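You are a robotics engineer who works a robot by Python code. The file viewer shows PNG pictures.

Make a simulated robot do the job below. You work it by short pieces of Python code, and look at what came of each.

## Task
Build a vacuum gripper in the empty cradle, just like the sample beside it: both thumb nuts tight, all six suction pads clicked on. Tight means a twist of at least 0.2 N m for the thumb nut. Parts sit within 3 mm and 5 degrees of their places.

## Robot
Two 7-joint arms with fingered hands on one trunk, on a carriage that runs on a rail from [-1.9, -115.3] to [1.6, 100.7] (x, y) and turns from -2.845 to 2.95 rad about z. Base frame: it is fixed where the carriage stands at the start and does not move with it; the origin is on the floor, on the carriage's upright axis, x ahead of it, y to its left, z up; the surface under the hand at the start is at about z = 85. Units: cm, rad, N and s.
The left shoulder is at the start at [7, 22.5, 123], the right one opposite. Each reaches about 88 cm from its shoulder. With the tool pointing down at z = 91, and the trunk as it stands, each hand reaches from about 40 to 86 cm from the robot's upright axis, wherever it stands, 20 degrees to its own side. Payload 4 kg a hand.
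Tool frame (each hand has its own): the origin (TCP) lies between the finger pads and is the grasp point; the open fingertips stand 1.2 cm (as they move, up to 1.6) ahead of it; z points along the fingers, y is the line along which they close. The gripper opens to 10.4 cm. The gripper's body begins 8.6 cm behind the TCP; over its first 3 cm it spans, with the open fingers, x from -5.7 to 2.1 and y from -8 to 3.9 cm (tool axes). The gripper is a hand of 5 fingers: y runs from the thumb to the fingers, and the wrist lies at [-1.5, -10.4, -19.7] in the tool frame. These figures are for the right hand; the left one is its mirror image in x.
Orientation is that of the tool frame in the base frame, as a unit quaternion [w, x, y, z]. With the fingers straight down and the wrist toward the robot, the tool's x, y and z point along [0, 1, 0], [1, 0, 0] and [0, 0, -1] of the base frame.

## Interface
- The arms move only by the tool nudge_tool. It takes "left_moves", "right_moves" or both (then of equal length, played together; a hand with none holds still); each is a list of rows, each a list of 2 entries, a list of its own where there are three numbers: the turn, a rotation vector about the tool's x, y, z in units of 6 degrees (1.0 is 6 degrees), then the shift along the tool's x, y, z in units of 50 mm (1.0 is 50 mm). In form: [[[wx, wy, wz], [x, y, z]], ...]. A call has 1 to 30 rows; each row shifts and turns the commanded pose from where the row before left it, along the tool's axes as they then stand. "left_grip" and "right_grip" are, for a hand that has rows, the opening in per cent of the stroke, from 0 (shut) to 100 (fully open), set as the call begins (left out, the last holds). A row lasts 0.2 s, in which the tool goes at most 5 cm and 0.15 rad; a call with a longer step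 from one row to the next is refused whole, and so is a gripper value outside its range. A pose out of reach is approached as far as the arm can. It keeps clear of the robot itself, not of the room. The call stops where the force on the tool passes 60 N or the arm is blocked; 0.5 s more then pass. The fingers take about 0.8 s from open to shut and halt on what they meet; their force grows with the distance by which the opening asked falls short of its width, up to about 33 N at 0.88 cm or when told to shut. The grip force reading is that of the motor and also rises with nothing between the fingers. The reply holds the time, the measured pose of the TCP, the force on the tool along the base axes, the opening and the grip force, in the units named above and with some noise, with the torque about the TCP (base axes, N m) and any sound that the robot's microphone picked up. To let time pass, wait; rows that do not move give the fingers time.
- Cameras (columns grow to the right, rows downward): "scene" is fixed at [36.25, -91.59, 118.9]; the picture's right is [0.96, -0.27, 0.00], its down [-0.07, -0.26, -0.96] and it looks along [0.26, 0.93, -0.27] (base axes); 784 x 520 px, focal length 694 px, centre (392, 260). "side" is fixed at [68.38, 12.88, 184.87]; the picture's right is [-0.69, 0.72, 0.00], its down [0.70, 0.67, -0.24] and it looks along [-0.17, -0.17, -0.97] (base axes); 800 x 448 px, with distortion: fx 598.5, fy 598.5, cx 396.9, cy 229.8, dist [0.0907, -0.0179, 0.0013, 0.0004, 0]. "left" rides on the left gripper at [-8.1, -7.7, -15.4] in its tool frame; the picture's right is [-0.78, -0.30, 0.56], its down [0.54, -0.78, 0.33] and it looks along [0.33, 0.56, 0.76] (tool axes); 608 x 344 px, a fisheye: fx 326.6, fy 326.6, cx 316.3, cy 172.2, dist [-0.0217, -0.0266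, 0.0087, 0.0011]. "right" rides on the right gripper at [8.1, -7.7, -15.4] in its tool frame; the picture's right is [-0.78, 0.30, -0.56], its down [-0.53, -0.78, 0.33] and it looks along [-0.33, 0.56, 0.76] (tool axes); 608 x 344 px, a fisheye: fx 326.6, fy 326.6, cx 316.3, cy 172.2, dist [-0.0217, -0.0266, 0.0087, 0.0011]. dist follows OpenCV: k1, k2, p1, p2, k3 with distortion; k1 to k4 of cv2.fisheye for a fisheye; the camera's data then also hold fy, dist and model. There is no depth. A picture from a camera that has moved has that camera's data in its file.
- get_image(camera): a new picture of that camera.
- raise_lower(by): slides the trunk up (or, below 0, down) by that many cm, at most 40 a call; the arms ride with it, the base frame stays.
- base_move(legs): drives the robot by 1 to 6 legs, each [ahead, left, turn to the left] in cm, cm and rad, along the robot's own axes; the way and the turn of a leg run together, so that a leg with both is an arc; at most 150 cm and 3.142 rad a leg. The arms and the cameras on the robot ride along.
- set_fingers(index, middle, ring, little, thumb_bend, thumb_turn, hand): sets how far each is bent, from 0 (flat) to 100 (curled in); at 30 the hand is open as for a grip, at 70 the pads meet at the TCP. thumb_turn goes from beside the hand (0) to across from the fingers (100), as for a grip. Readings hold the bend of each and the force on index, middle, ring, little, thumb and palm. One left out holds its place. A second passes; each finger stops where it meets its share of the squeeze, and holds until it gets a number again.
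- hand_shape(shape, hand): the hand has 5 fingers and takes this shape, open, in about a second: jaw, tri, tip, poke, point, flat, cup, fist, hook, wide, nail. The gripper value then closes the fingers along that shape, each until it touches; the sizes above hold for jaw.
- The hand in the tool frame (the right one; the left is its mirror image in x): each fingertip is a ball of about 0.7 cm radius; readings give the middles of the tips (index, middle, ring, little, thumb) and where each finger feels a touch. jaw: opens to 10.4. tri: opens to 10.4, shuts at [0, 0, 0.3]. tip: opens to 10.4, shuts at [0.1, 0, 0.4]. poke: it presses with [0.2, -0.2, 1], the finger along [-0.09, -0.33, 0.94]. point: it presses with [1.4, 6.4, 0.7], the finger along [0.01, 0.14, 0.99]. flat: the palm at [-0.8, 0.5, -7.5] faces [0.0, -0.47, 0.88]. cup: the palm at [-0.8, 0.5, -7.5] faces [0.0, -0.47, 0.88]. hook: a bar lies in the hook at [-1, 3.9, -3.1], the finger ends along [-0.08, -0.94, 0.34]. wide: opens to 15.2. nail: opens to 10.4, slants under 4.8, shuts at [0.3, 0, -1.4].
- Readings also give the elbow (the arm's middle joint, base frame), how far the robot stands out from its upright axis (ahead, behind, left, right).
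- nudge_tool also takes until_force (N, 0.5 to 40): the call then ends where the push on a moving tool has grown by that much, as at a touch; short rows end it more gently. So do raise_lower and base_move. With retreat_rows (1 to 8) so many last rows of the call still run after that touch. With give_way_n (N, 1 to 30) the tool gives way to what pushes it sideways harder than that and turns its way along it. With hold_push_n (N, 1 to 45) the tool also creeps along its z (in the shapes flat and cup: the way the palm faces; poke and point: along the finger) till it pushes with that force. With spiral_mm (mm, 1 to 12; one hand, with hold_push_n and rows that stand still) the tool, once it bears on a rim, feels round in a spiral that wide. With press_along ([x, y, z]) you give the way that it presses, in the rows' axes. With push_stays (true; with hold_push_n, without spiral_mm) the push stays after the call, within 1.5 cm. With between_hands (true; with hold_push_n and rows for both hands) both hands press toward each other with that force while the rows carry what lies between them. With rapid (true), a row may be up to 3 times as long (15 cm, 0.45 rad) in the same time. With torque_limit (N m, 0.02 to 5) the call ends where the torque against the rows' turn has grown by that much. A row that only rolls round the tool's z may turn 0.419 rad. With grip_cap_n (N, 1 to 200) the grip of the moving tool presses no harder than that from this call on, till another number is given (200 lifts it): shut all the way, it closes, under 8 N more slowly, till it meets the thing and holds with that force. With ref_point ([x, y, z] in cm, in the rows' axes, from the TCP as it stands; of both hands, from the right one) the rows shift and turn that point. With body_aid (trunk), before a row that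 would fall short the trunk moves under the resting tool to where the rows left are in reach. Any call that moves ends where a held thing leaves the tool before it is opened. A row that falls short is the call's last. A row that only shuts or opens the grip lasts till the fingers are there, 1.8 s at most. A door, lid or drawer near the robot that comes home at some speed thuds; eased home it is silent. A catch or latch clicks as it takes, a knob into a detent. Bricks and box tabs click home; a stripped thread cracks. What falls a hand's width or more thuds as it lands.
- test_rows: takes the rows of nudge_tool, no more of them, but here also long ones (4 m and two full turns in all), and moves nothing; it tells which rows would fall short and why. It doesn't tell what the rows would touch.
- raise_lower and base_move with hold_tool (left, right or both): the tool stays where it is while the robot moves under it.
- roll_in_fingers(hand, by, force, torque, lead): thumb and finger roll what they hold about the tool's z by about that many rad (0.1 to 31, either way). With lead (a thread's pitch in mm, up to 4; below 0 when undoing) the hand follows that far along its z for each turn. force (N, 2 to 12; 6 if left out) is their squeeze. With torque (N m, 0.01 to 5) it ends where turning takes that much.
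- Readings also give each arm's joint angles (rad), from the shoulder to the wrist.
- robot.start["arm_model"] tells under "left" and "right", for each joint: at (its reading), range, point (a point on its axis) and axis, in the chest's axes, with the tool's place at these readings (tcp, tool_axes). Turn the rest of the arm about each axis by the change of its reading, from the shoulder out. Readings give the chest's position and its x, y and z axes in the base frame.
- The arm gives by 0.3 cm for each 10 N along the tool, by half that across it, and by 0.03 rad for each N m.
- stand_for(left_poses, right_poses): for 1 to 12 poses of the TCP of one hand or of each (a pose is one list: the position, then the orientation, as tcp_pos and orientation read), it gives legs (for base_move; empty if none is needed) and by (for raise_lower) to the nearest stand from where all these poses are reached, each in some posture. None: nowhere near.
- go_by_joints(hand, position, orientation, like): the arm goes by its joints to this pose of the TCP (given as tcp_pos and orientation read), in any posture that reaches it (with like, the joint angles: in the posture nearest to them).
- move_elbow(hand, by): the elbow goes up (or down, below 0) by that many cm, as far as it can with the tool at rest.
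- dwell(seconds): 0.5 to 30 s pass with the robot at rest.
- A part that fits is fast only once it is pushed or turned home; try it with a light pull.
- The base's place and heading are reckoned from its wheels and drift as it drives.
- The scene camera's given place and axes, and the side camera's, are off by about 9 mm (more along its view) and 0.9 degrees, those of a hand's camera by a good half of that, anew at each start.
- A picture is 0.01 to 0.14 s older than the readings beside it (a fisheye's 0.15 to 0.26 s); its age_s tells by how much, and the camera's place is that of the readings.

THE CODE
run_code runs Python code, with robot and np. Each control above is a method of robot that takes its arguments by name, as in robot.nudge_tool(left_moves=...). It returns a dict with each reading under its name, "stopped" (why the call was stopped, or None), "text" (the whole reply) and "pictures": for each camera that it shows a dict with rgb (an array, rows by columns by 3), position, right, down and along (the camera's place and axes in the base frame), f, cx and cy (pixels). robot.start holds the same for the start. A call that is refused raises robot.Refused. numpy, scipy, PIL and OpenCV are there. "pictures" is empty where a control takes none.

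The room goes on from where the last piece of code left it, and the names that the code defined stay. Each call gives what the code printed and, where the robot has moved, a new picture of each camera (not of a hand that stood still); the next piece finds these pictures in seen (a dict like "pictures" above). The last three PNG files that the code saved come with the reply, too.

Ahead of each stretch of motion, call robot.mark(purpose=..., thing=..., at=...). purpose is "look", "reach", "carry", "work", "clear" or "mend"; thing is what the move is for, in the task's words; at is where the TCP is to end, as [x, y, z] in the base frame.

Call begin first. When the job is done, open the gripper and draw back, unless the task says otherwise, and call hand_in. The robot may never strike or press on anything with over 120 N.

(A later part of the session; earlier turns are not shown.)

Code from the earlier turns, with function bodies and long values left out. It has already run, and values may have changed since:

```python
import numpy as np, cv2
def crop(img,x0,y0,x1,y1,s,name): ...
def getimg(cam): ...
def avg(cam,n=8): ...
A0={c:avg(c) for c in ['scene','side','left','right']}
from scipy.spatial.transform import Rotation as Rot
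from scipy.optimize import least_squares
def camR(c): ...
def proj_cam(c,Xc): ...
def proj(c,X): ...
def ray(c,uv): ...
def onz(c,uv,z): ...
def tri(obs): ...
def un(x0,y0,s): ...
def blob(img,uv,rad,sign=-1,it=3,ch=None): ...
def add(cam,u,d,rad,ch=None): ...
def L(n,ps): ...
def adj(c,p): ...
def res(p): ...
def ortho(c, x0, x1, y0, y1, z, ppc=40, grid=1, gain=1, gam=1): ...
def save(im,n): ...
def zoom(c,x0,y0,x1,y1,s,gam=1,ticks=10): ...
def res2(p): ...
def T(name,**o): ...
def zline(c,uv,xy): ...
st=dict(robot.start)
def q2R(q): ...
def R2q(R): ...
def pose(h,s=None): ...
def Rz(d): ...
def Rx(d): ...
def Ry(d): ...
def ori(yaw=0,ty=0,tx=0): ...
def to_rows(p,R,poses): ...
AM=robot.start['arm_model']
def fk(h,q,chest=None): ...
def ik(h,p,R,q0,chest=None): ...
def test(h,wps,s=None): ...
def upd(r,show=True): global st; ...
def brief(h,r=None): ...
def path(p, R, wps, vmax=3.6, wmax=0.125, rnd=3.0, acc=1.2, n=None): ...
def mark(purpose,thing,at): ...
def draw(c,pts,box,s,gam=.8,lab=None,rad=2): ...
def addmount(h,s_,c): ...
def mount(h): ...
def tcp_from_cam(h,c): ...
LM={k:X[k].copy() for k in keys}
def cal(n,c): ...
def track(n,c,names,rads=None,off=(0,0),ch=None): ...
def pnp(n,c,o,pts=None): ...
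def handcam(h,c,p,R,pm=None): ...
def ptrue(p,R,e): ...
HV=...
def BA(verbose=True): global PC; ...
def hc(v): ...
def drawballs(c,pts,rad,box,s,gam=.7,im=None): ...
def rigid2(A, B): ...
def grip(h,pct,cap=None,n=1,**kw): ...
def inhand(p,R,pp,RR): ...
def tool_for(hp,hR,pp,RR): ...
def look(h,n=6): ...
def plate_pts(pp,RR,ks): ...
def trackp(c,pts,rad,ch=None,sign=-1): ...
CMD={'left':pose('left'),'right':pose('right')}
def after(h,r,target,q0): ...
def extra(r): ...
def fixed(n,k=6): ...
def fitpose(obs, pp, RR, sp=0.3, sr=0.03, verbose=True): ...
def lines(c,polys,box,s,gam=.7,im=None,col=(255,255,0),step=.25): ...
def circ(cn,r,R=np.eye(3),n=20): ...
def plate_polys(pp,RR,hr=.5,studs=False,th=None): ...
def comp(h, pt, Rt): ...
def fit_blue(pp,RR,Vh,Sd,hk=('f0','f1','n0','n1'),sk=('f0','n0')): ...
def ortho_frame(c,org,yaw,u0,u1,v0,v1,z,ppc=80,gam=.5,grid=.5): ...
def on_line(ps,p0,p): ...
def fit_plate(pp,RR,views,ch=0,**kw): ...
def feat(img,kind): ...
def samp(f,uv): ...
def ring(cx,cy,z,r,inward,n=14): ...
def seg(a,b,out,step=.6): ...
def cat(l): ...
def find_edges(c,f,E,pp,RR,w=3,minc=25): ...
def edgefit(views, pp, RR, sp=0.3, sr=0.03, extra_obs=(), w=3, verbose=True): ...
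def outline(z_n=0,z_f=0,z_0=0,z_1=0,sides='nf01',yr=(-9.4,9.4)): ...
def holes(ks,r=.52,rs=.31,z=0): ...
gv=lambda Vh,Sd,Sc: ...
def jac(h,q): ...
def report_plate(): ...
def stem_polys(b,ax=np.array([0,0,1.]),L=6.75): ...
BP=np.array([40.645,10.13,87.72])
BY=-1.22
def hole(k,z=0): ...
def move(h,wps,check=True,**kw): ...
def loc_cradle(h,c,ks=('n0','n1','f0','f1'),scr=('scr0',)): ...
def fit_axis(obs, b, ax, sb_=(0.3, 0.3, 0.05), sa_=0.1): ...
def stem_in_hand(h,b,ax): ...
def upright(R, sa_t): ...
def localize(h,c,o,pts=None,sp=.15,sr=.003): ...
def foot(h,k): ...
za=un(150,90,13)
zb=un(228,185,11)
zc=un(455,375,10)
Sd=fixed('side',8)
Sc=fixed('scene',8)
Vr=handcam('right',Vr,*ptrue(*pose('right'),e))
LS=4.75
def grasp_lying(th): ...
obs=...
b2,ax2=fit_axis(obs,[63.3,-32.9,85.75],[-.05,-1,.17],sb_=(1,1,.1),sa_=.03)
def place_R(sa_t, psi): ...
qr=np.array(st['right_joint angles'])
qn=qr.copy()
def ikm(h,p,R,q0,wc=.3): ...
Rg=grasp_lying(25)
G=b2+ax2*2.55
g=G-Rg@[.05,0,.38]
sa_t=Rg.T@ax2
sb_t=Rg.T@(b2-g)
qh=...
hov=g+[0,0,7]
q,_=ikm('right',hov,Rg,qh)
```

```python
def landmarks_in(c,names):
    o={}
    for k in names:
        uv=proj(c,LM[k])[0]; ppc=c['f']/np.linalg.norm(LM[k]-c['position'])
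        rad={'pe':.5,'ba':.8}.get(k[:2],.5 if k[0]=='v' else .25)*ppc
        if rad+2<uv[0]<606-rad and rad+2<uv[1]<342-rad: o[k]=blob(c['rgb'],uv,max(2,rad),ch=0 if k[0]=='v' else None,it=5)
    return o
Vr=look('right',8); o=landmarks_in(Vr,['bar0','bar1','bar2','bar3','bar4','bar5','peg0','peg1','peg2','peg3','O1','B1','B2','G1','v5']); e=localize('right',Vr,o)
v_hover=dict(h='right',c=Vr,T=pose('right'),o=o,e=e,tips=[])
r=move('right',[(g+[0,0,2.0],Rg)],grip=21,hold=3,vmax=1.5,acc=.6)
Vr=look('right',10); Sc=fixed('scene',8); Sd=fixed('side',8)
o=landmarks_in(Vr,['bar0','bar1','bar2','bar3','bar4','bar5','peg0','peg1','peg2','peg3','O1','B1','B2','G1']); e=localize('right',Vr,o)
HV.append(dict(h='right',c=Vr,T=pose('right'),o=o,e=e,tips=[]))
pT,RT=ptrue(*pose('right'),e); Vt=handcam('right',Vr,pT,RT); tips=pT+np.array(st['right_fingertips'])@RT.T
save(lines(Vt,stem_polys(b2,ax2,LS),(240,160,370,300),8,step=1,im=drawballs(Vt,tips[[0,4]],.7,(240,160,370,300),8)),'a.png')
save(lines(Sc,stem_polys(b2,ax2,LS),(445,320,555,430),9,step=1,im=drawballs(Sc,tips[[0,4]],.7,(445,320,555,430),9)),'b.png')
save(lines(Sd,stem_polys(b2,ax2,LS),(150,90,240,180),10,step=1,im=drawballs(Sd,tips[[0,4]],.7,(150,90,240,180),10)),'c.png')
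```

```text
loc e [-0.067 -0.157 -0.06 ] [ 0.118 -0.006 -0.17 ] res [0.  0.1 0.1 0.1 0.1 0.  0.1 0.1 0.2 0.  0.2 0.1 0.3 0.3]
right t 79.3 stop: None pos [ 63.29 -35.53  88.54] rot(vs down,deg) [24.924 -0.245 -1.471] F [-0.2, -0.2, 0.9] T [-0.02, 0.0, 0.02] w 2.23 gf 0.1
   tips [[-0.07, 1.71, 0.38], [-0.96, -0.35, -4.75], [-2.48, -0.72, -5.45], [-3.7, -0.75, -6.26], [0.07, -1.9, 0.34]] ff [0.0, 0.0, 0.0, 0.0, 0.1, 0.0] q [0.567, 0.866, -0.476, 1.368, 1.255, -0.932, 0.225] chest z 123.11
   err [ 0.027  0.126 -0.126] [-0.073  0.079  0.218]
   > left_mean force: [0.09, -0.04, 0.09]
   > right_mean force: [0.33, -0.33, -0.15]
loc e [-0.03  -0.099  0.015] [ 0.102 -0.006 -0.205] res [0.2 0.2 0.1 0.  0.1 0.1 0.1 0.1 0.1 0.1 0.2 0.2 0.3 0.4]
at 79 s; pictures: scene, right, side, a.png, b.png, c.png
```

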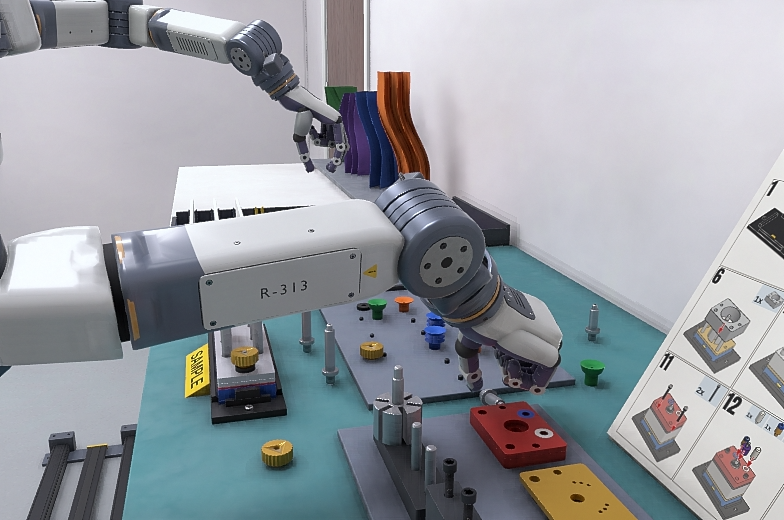

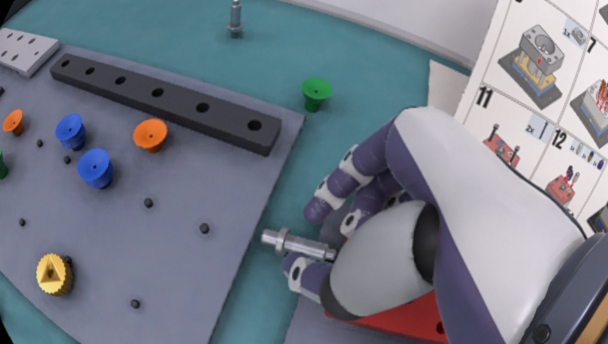

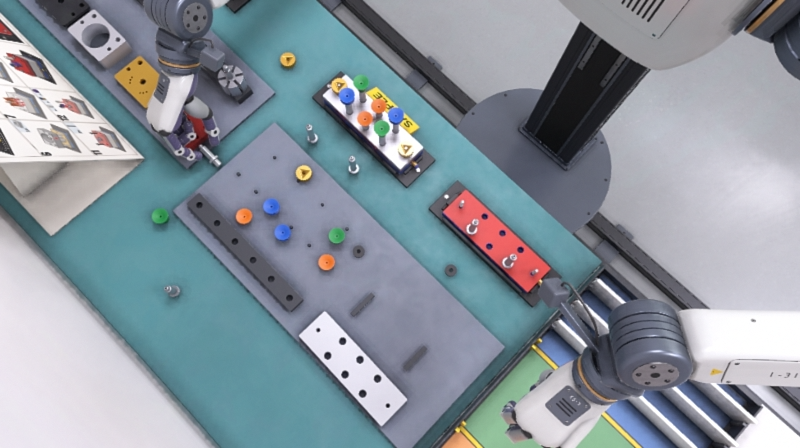

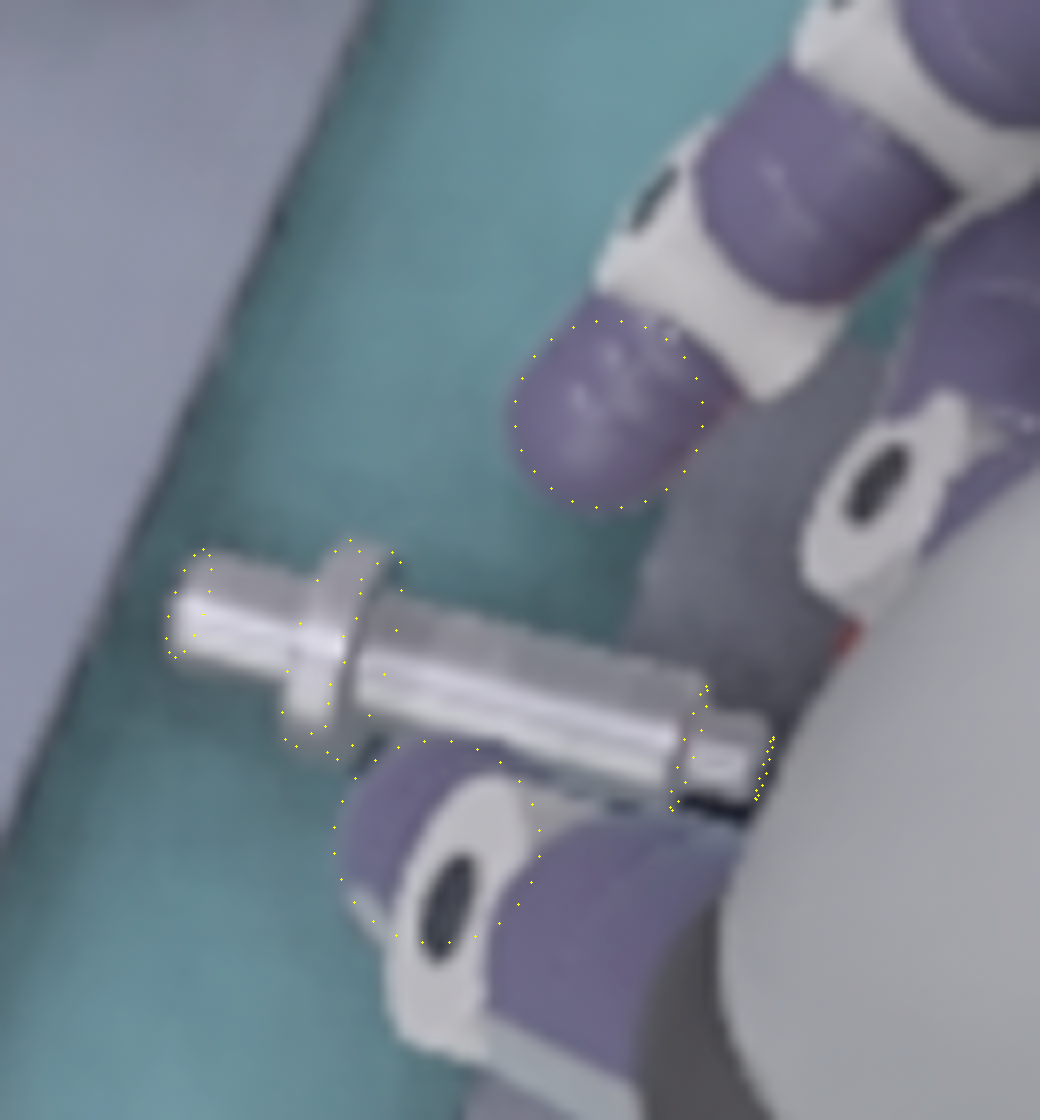

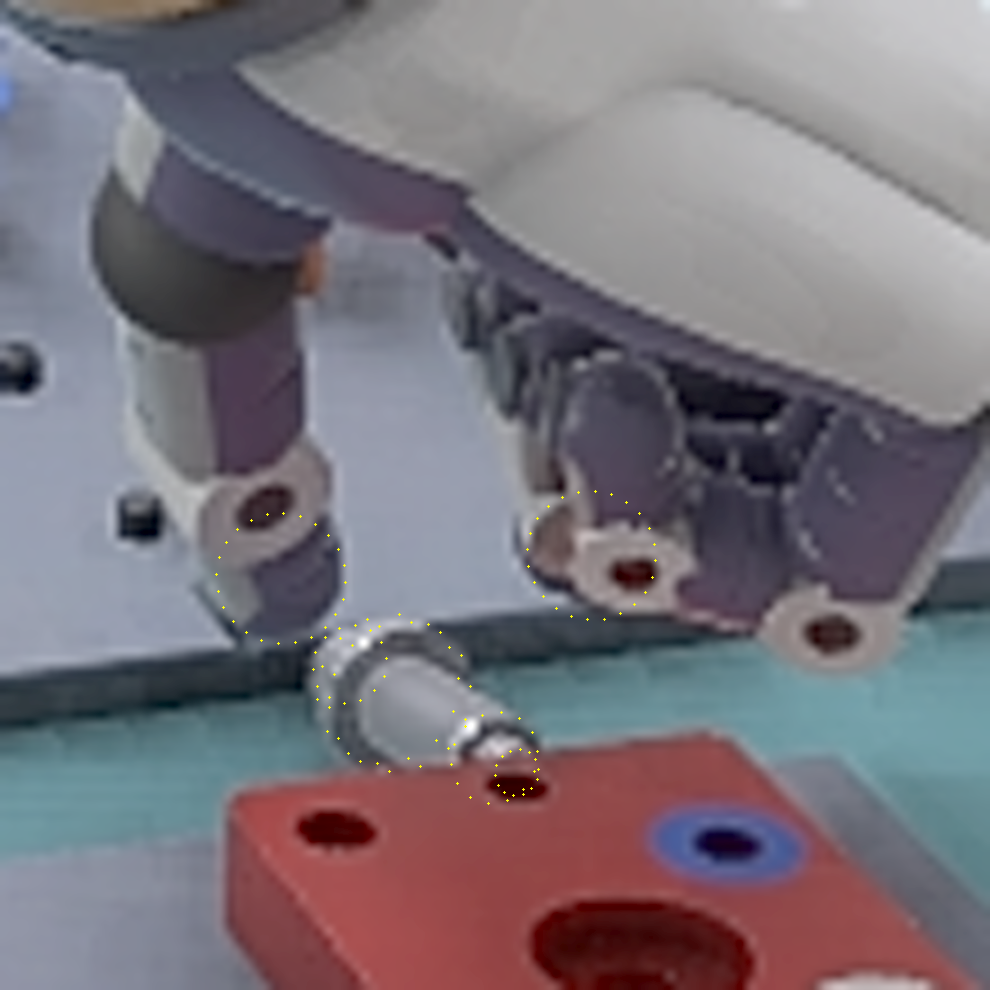

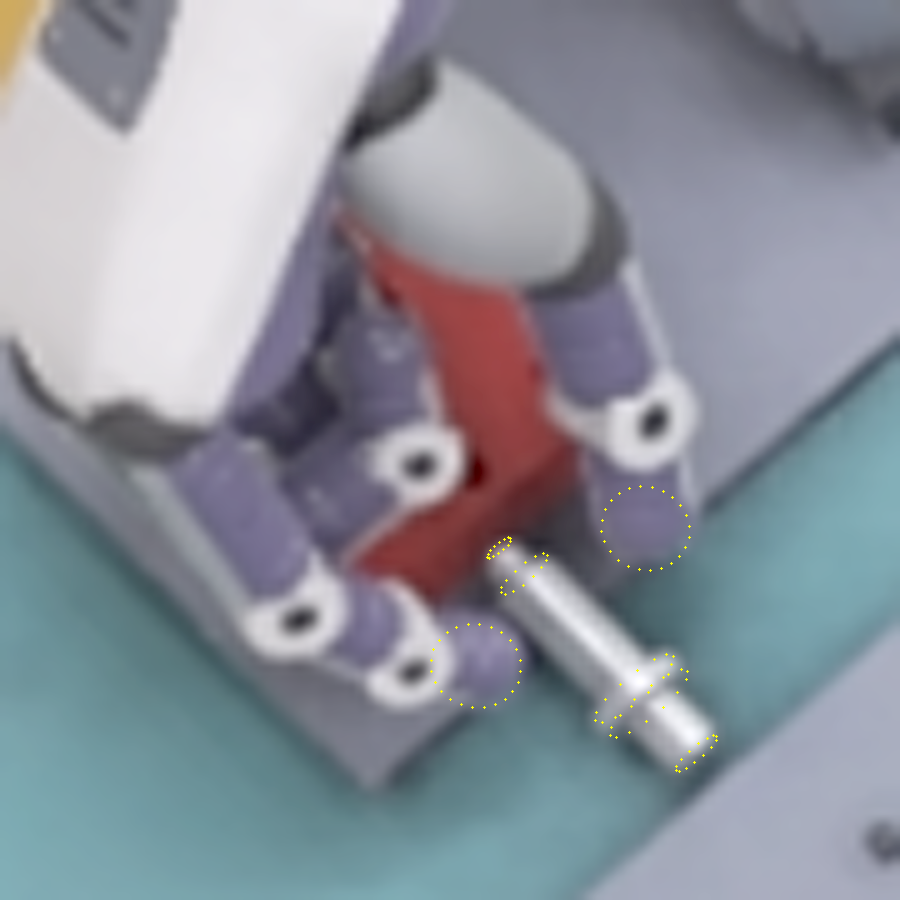

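```python
pc_,Rc=CMD['right']; d=g+[.04,0,-.04]-pT; print(d)
r=move('right',[(pc_+d,Rc)],vmax=.5,acc=.3,until_force=3.5)
r=grip('right',0,cap=10,n=2); print(st.get('right_touch'))
Vr=look('right',8); Sc=fixed('scene',8); Sd=fixed('side',8)
o=landmarks_in(Vr,['bar0','bar1','bar2','bar3','bar4','peg0','peg1','peg2','O1','B1','B2']); e=localize('right',Vr,o)
pT,RT=ptrue(*pose('right'),e); Vt=handcam('right',Vr,pT,RT); tips=pT+np.array(st['right_fingertips'])@RT.T; print(tips[[0,4]],G)
save(lines(Vt,stem_polys(b2,ax2,LS),(230,170,360,290),8,step=1),'a.png')
save(lines(Sd,stem_polys(b2,ax2,LS),(170,110,240,180),12,step=1,im=drawballs(Sd,tips[[0,4]],.7,(170,110,240,180),12)),'c.png')
```

```text
[ 0.043 -0.027 -1.929]
right t 80.8 stop: None pos [ 63.21 -35.6   86.7 ] rot(vs down,deg) [24.924 -0.245 -1.471] F [-0.1, 0.6, -1.2] T [-0.03, -0.02, -0.01] w 2.14 gf 0.0
   tips [[-0.07, 1.71, 0.38], [-0.96, -0.35, -4.75], [-2.48, -0.72, -5.45], [-3.7, -0.75, -6.26], [0.07, -1.9, 0.34]] ff [0.0, 0.1, 0.1, 0.0, 0.1, 0.0] q [0.55, 0.846, -0.478, 1.335, 1.257, -0.901, 0.19] chest z 123.11
   err [-0.096  0.084 -0.037] [-0.073  0.079  0.218]
right t 82.6 stop: None pos [ 63.2  -35.61  86.72] rot(vs down,deg) [24.924 -0.245 -1.471] F [0.8, -0.5, 0.1] T [0.02, -0.02, -0.02] w 0.43 gf 9.7
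   tips [[0.07, 1.01, 0.4], [-0.83, -0.41, -5.61], [-2.48, -0.59, -6.3], [-3.55, -0.63, -6.88], [-0.02, -1.04, 0.34]] ff [9.3, 0.0, 0.0, 0.1, 9.0, 0.1] q [0.55, 0.846, -0.478, 1.337, 1.257, -0.902, 0.192] chest z 123.11
[[0.01, 0.52, 0.53], None, None, None, [-0.14, -0.43, 0.38]]
loc e [ 0.02  -0.089  0.018] [-0.002 -0.043 -0.226] res [0.1 0.1 0.1 0.  0.1 0.2 0.1 0.  0.3 0.2 0.2]
[[ 64.236 -35.497  86.404]
 [ 62.184 -35.543  86.422]] [ 63.269 -35.451  86.343]
at 83 s; pictures: scene, right, side, a.png, c.png
```

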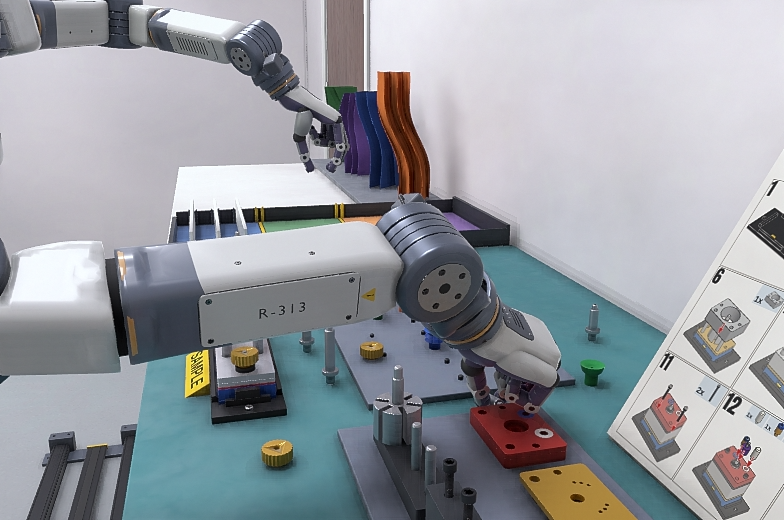

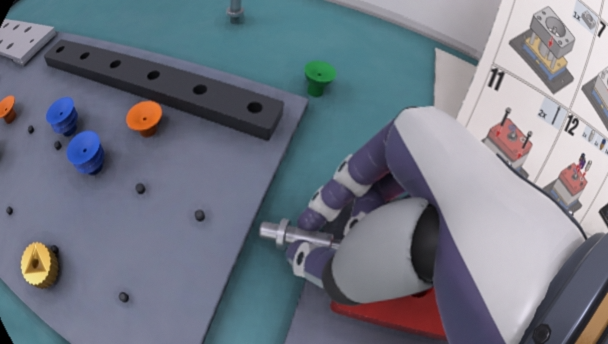

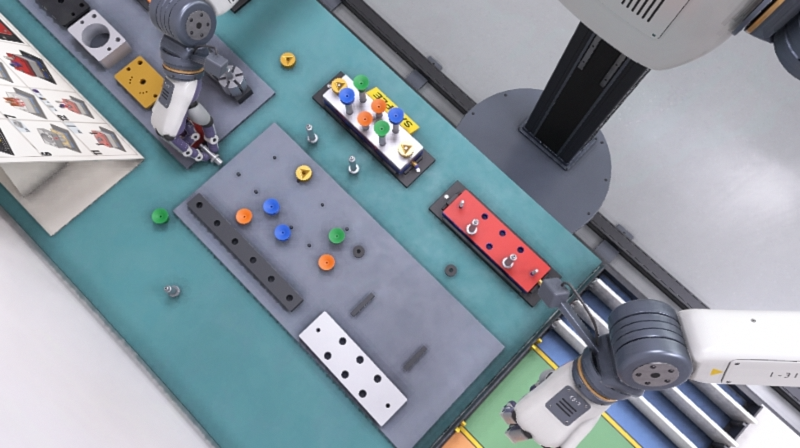

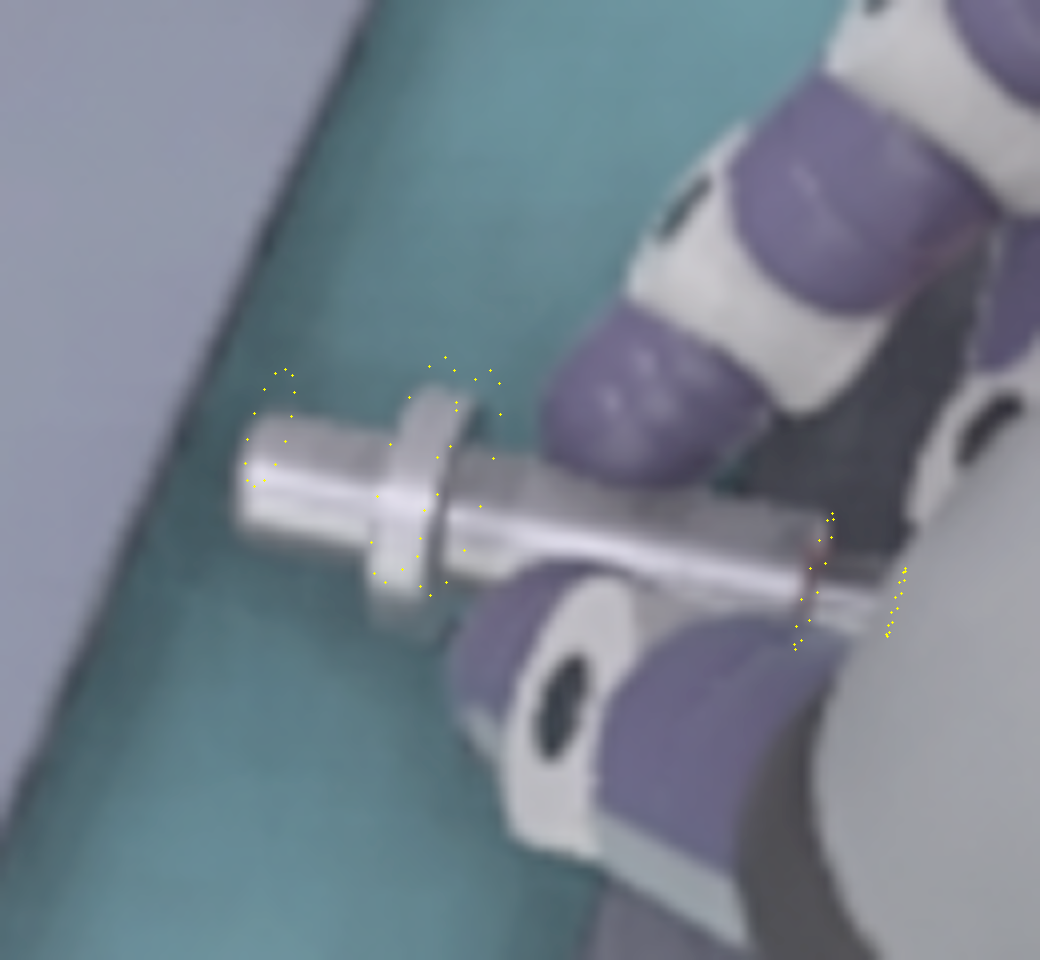

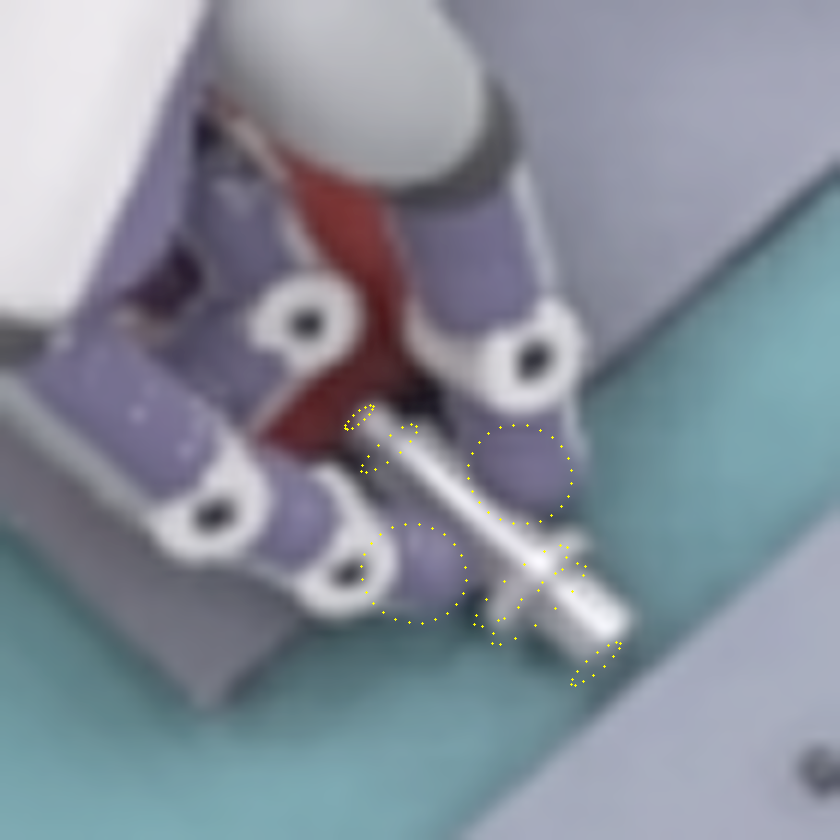

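```python
zh=un(230,170,8); zd=un(170,110,12)
b,ax=fit_axis([(Vt,0,zh(257,472),.6),(Vt,1.33,zh(417,505),.5),(Vt,4.15,zh(812,578),.6),(Sd,0,zd(609,648),.5),(Sd,1.33,zd(535,580),.4),(Sd,LS,zd(360,413),.6)],b2,ax2,sb_=(.5,.5,.2),sa_=.15)
sbt,sat=RT.T@(b-pT),RT.T@ax; print(sbt,sat)
Rp=place_R(sat,18); tgt=hole('n1')-Rp@sbt; print(tgt,'cam',tgt+Rp@[8.1,-7.7,-15.4]-[0,0,1.15],'tilt',np.degrees(np.arccos(-Rp[2,2])))
for nm,pt in [('thumb IP',[0,-2,-1.6]),('thumb base',[0,-3.6,-5]),('index DIP',[.3,2.2,-1]),('index PIP',[.6,3.1,-3]),('index knuckle',[1.5,2.5,-7])]: print(nm,tgt-[0,0,1.15]+Rp@pt)
pc_,Rc=CMD['right']
wps=[(pc_+[0,.3,6],Rc),(pc_+[-2,4,12],Rc),(tgt+[-1,-2,8],Rp),(tgt+[0,0,4],Rp),(tgt+[0,0,1.3],Rp)]
ps=path(pc_,Rc,wps,vmax=3.6,acc=.7); print(len(ps))
for p_,R_ in ps[::2]: print(p_,'foot',p_+R_@sbt,'cam',p_+R_@[8.1,-7.7,-15.4])
print(robot.test_rows(right_moves=to_rows(pc_,Rc,ps))['text'])
```

```text
stem bottom [ 62.994 -32.971  85.773] lean x,y (deg) [   7.001 -198.914] res [-0.5 -0.4  2.2 -0.  -0.4 -0.1  0.8 -0.1  1.6  0.3 -0.2 -0.4]
[ 2.06  -0.306  2.022] [-0.753  0.062 -0.655]
[38.845 10.242 90.615] cam [24.52  -1.781 92.974] tilt 49.0791964398242
thumb IP [38.208  7.939 90.388]
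thumb base [36.176  5.602 92.516]
index DIP [37.368 12.093 90.031]
index PIP [35.505 12.457 91.171]
index knuckle [32.203 10.833 93.076]
28
[ 63.306 -35.663  87.149] foot [ 63.08  -32.934  86.187] cam [ 55.634 -34.603 104.529]
[ 63.304 -35.516  90.029] foot [ 63.078 -32.786  89.067] cam [ 55.632 -34.455 107.41 ]
[ 62.508 -33.907  95.131] foot [ 62.282 -31.178  94.169] cam [ 54.836 -32.847 112.511]
[ 60.278 -29.935  98.724] foot [ 59.924 -27.263  97.645] cam [ 51.641 -28.774 115.639]
[ 57.554 -25.299  98.718] foot [ 56.915 -22.841  97.313] cam [ 46.494 -24.27  114.167]
[ 54.829 -20.662  98.703] foot [ 53.995 -18.492  96.965] cam [ 41.638 -20.331 112.412]
[ 52.105 -16.025  98.689] foot [ 51.176 -14.203  96.629] cam [ 37.204 -16.917 110.489]
[ 49.38  -11.388  98.675] foot [48.465 -9.951 96.325] cam [ 33.296 -13.955 108.512]
[46.655 -6.751 98.661] foot [45.861 -5.714 96.069] cam [ 29.983 -11.344 106.599]
[43.93  -2.114 98.647] foot [43.356 -1.468 95.876] cam [ 27.302  -8.964 104.863]
[41.205  2.523 98.632] foot [40.937  2.811 95.756] cam [ 25.249  -6.678 103.407]
[38.508  7.15  98.579] foot [38.611  7.135 95.678] cam [ 23.802  -4.342 102.284]
[38.692  9.935 95.123] foot [38.892  9.857 92.228] cam [24.367 -2.088 98.632]
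[38.845 10.242 92.327] foot [39.045 10.164 89.432] cam [24.52  -1.781 95.836]
every row is in reach
right fingertips at the last pose, as now bent (base frame): [[38.8, 11.3, 91.7], [35.5, 8.7, 96.1], [36.1, 8.5, 97.9], [36.5, 8.4, 99.1], [39.3, 9.3, 91.7]]
at 83 s; pictures: scene, side
```

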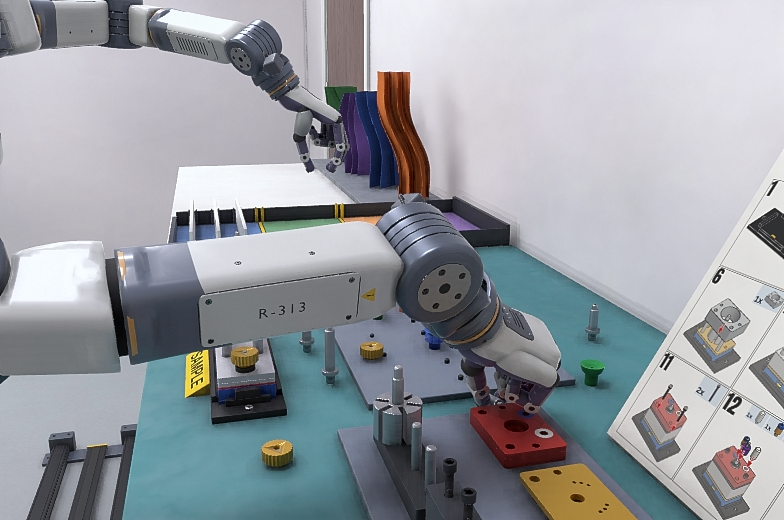

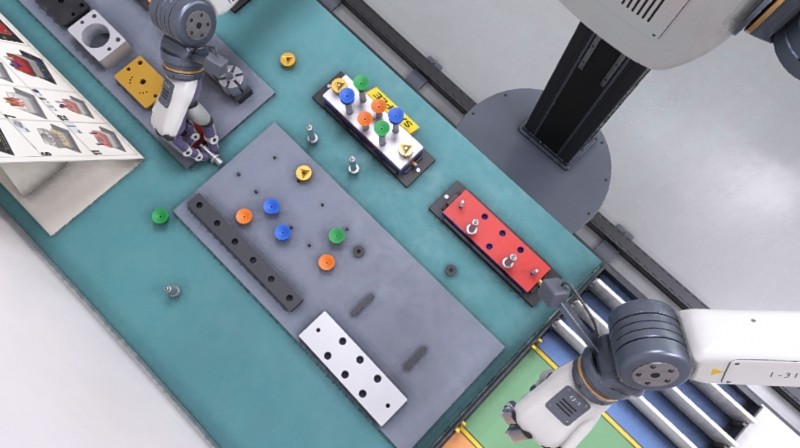

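```python
mark('carry','short stem',tgt-[0,0,1.15])
r=move('right',wps,vmax=3.6,acc=.7,hold=2)
Vr=look('right',8); Sc=fixed('scene',8); Sd=fixed('side',8); p,R=pose('right'); b,ax=p+R@sbt,R@sat
save(lines(Vr,stem_polys(b,ax,LS)+plate_polys(BP,Rz(BY)),(130,130,370,344),5,step=1),'a.png')
save(lines(Sd,stem_polys(b,ax,LS),(455,195,535,275),11,step=1),'c.png')
save(lines(Sc,stem_polys(b,ax,LS),(180,210,270,300),10,step=1),'b.png')
```

```text
right t 87.4 stop: stopped in row 22 (right hand): the held thing left the tool; the commanded pose is now the measured one pos [42.29  0.72 98.53] rot(vs down,deg) [-18.949 -38.528  78.223] F [0.3, 0.3, 0.6] T [0.04, 0.01, 0.04] w 0.0 gf 7.7
   tips [[0.14, 0.55, 0.56], [-0.75, -0.39, -4.79], [-2.49, -0.69, -5.6], [-3.59, -0.87, -6.23], [0.03, -0.79, 0.31]] ff [0.0, 0.0, 0.0, 0.0, 0.0, 0.1] q [0.609, 0.654, -1.021, 2.395, 0.459, -0.993, -0.211] chest z 123.04
   err [ 3.445 -9.522  6.615] [  9.574  12.712 -16.376]
   > heard: thud
   > stopped in row 22 (right hand): the held thing left the tool; the commanded pose is now the measured one
at 88 s; pictures: scene, right, side, a.png, c.png, b.png
```

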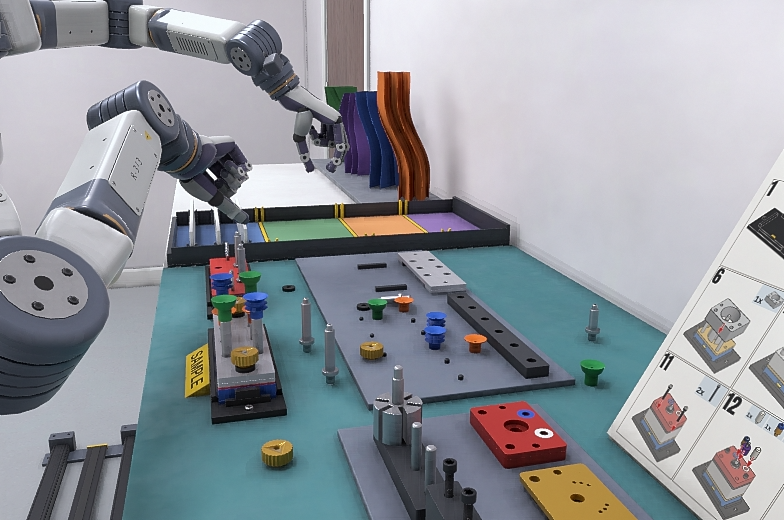

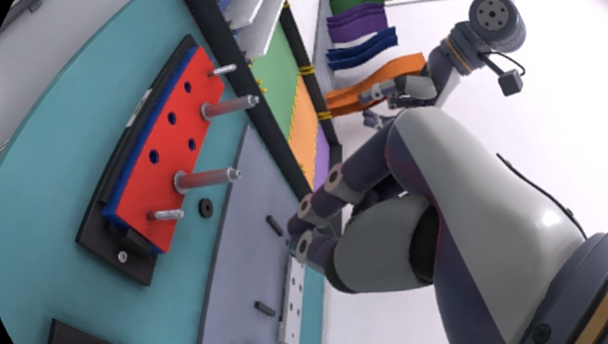

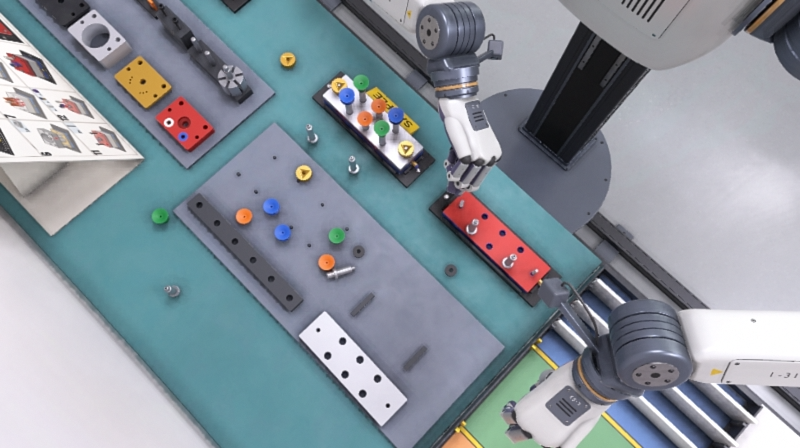

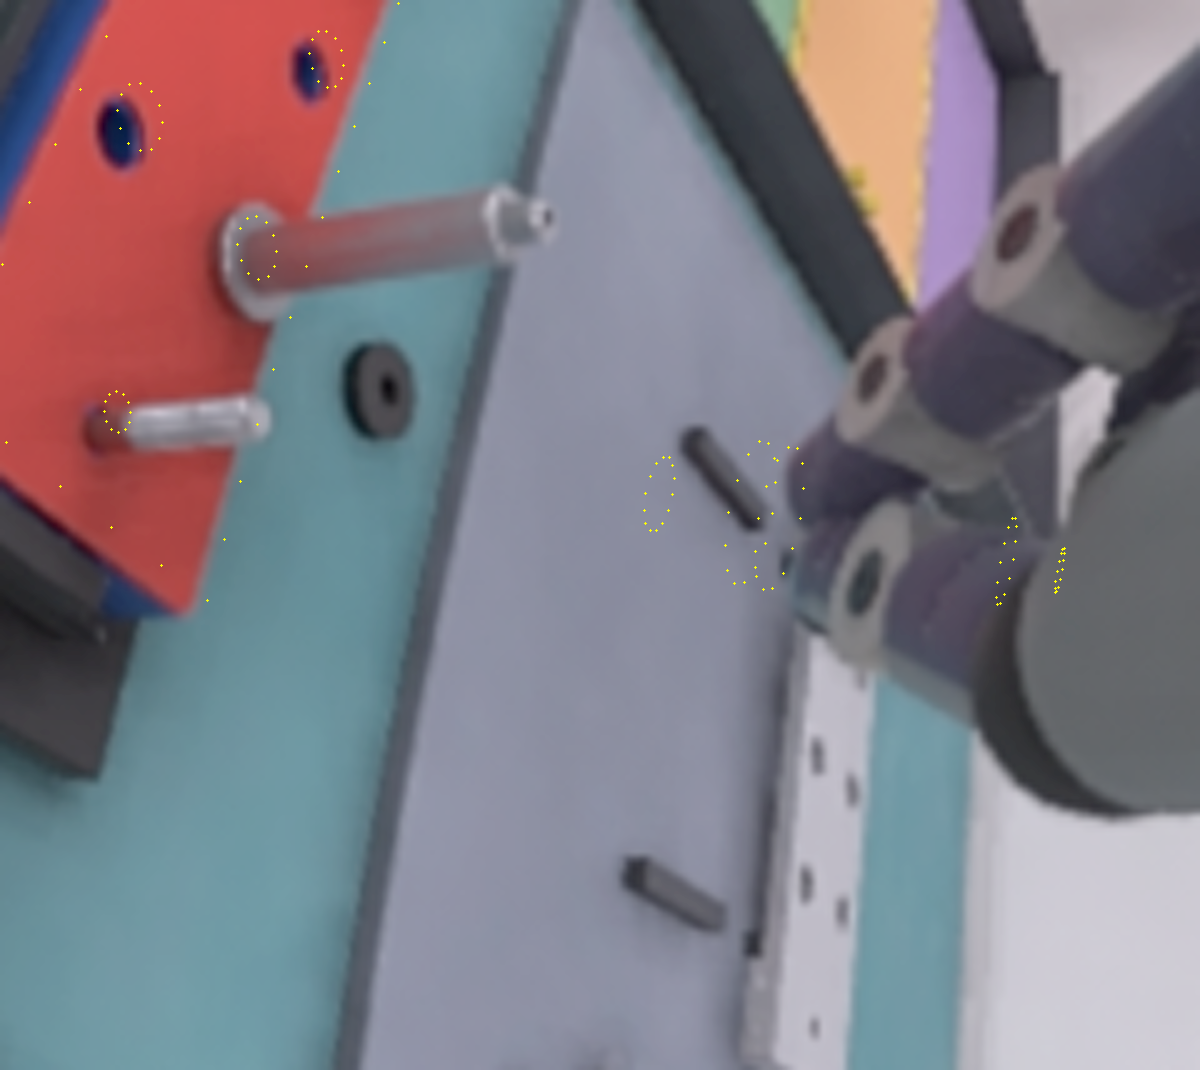

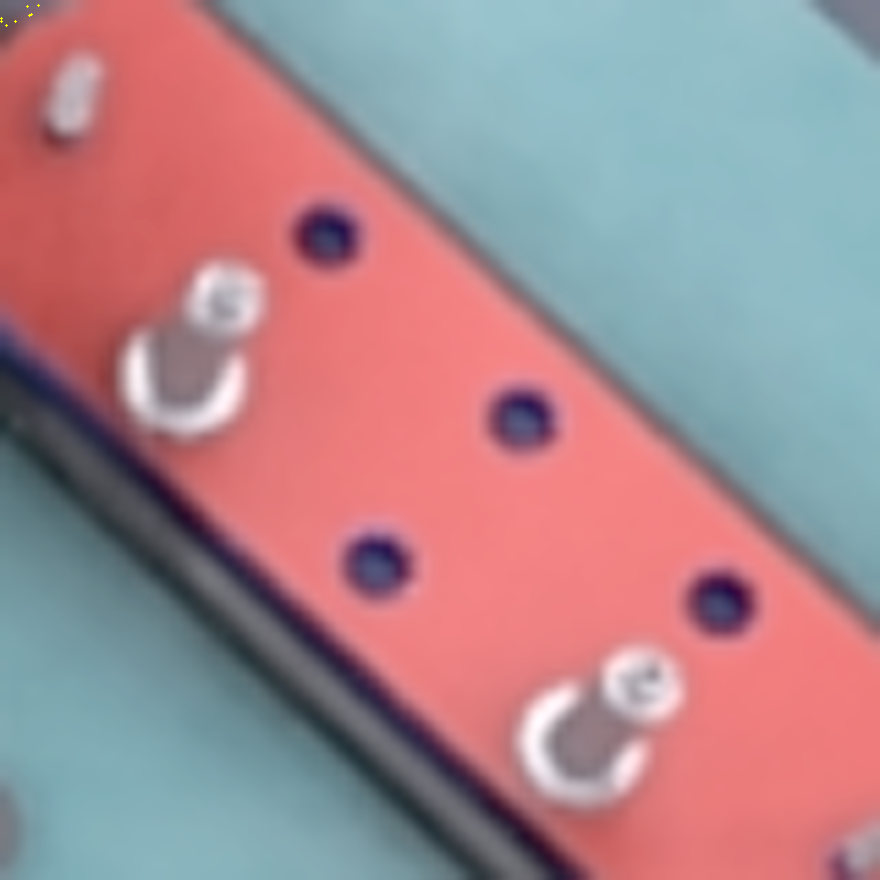

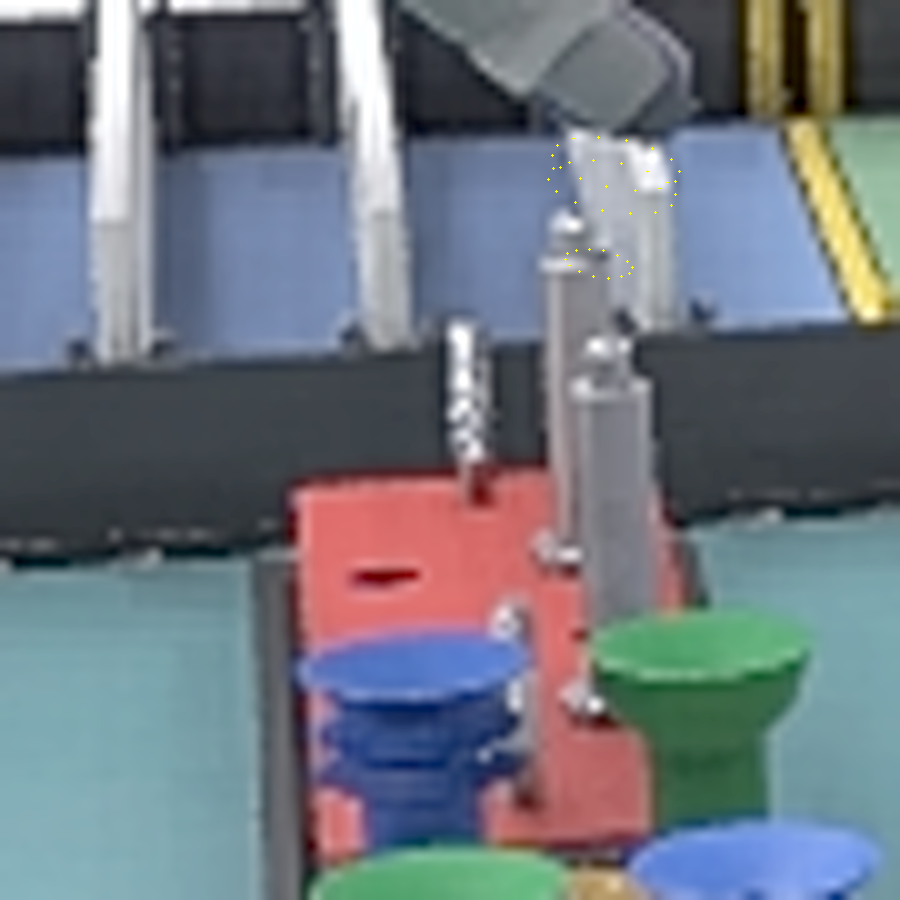

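```python
r=upd(robot.dwell(seconds=0.5))
Sc=fixed('scene',10); Sd=fixed('side',10)
save(zoom(Sd,305,225,385,305,13,.8),'a.png')
save(zoom(Sc,345,275,435,330,13,.8),'b.png')
d=np.abs(Sd['rgb'].astype(int)-A0['side']['rgb']).sum(2); save(np.clip(cv2.resize(d.astype(np.float32)[30:330,130:440],None,fx=3,fy=3)*2,0,255).astype(np.uint8),'c.png')
```

```text
at 89 s; pictures: scene, side, a.png, b.png, c.png
```

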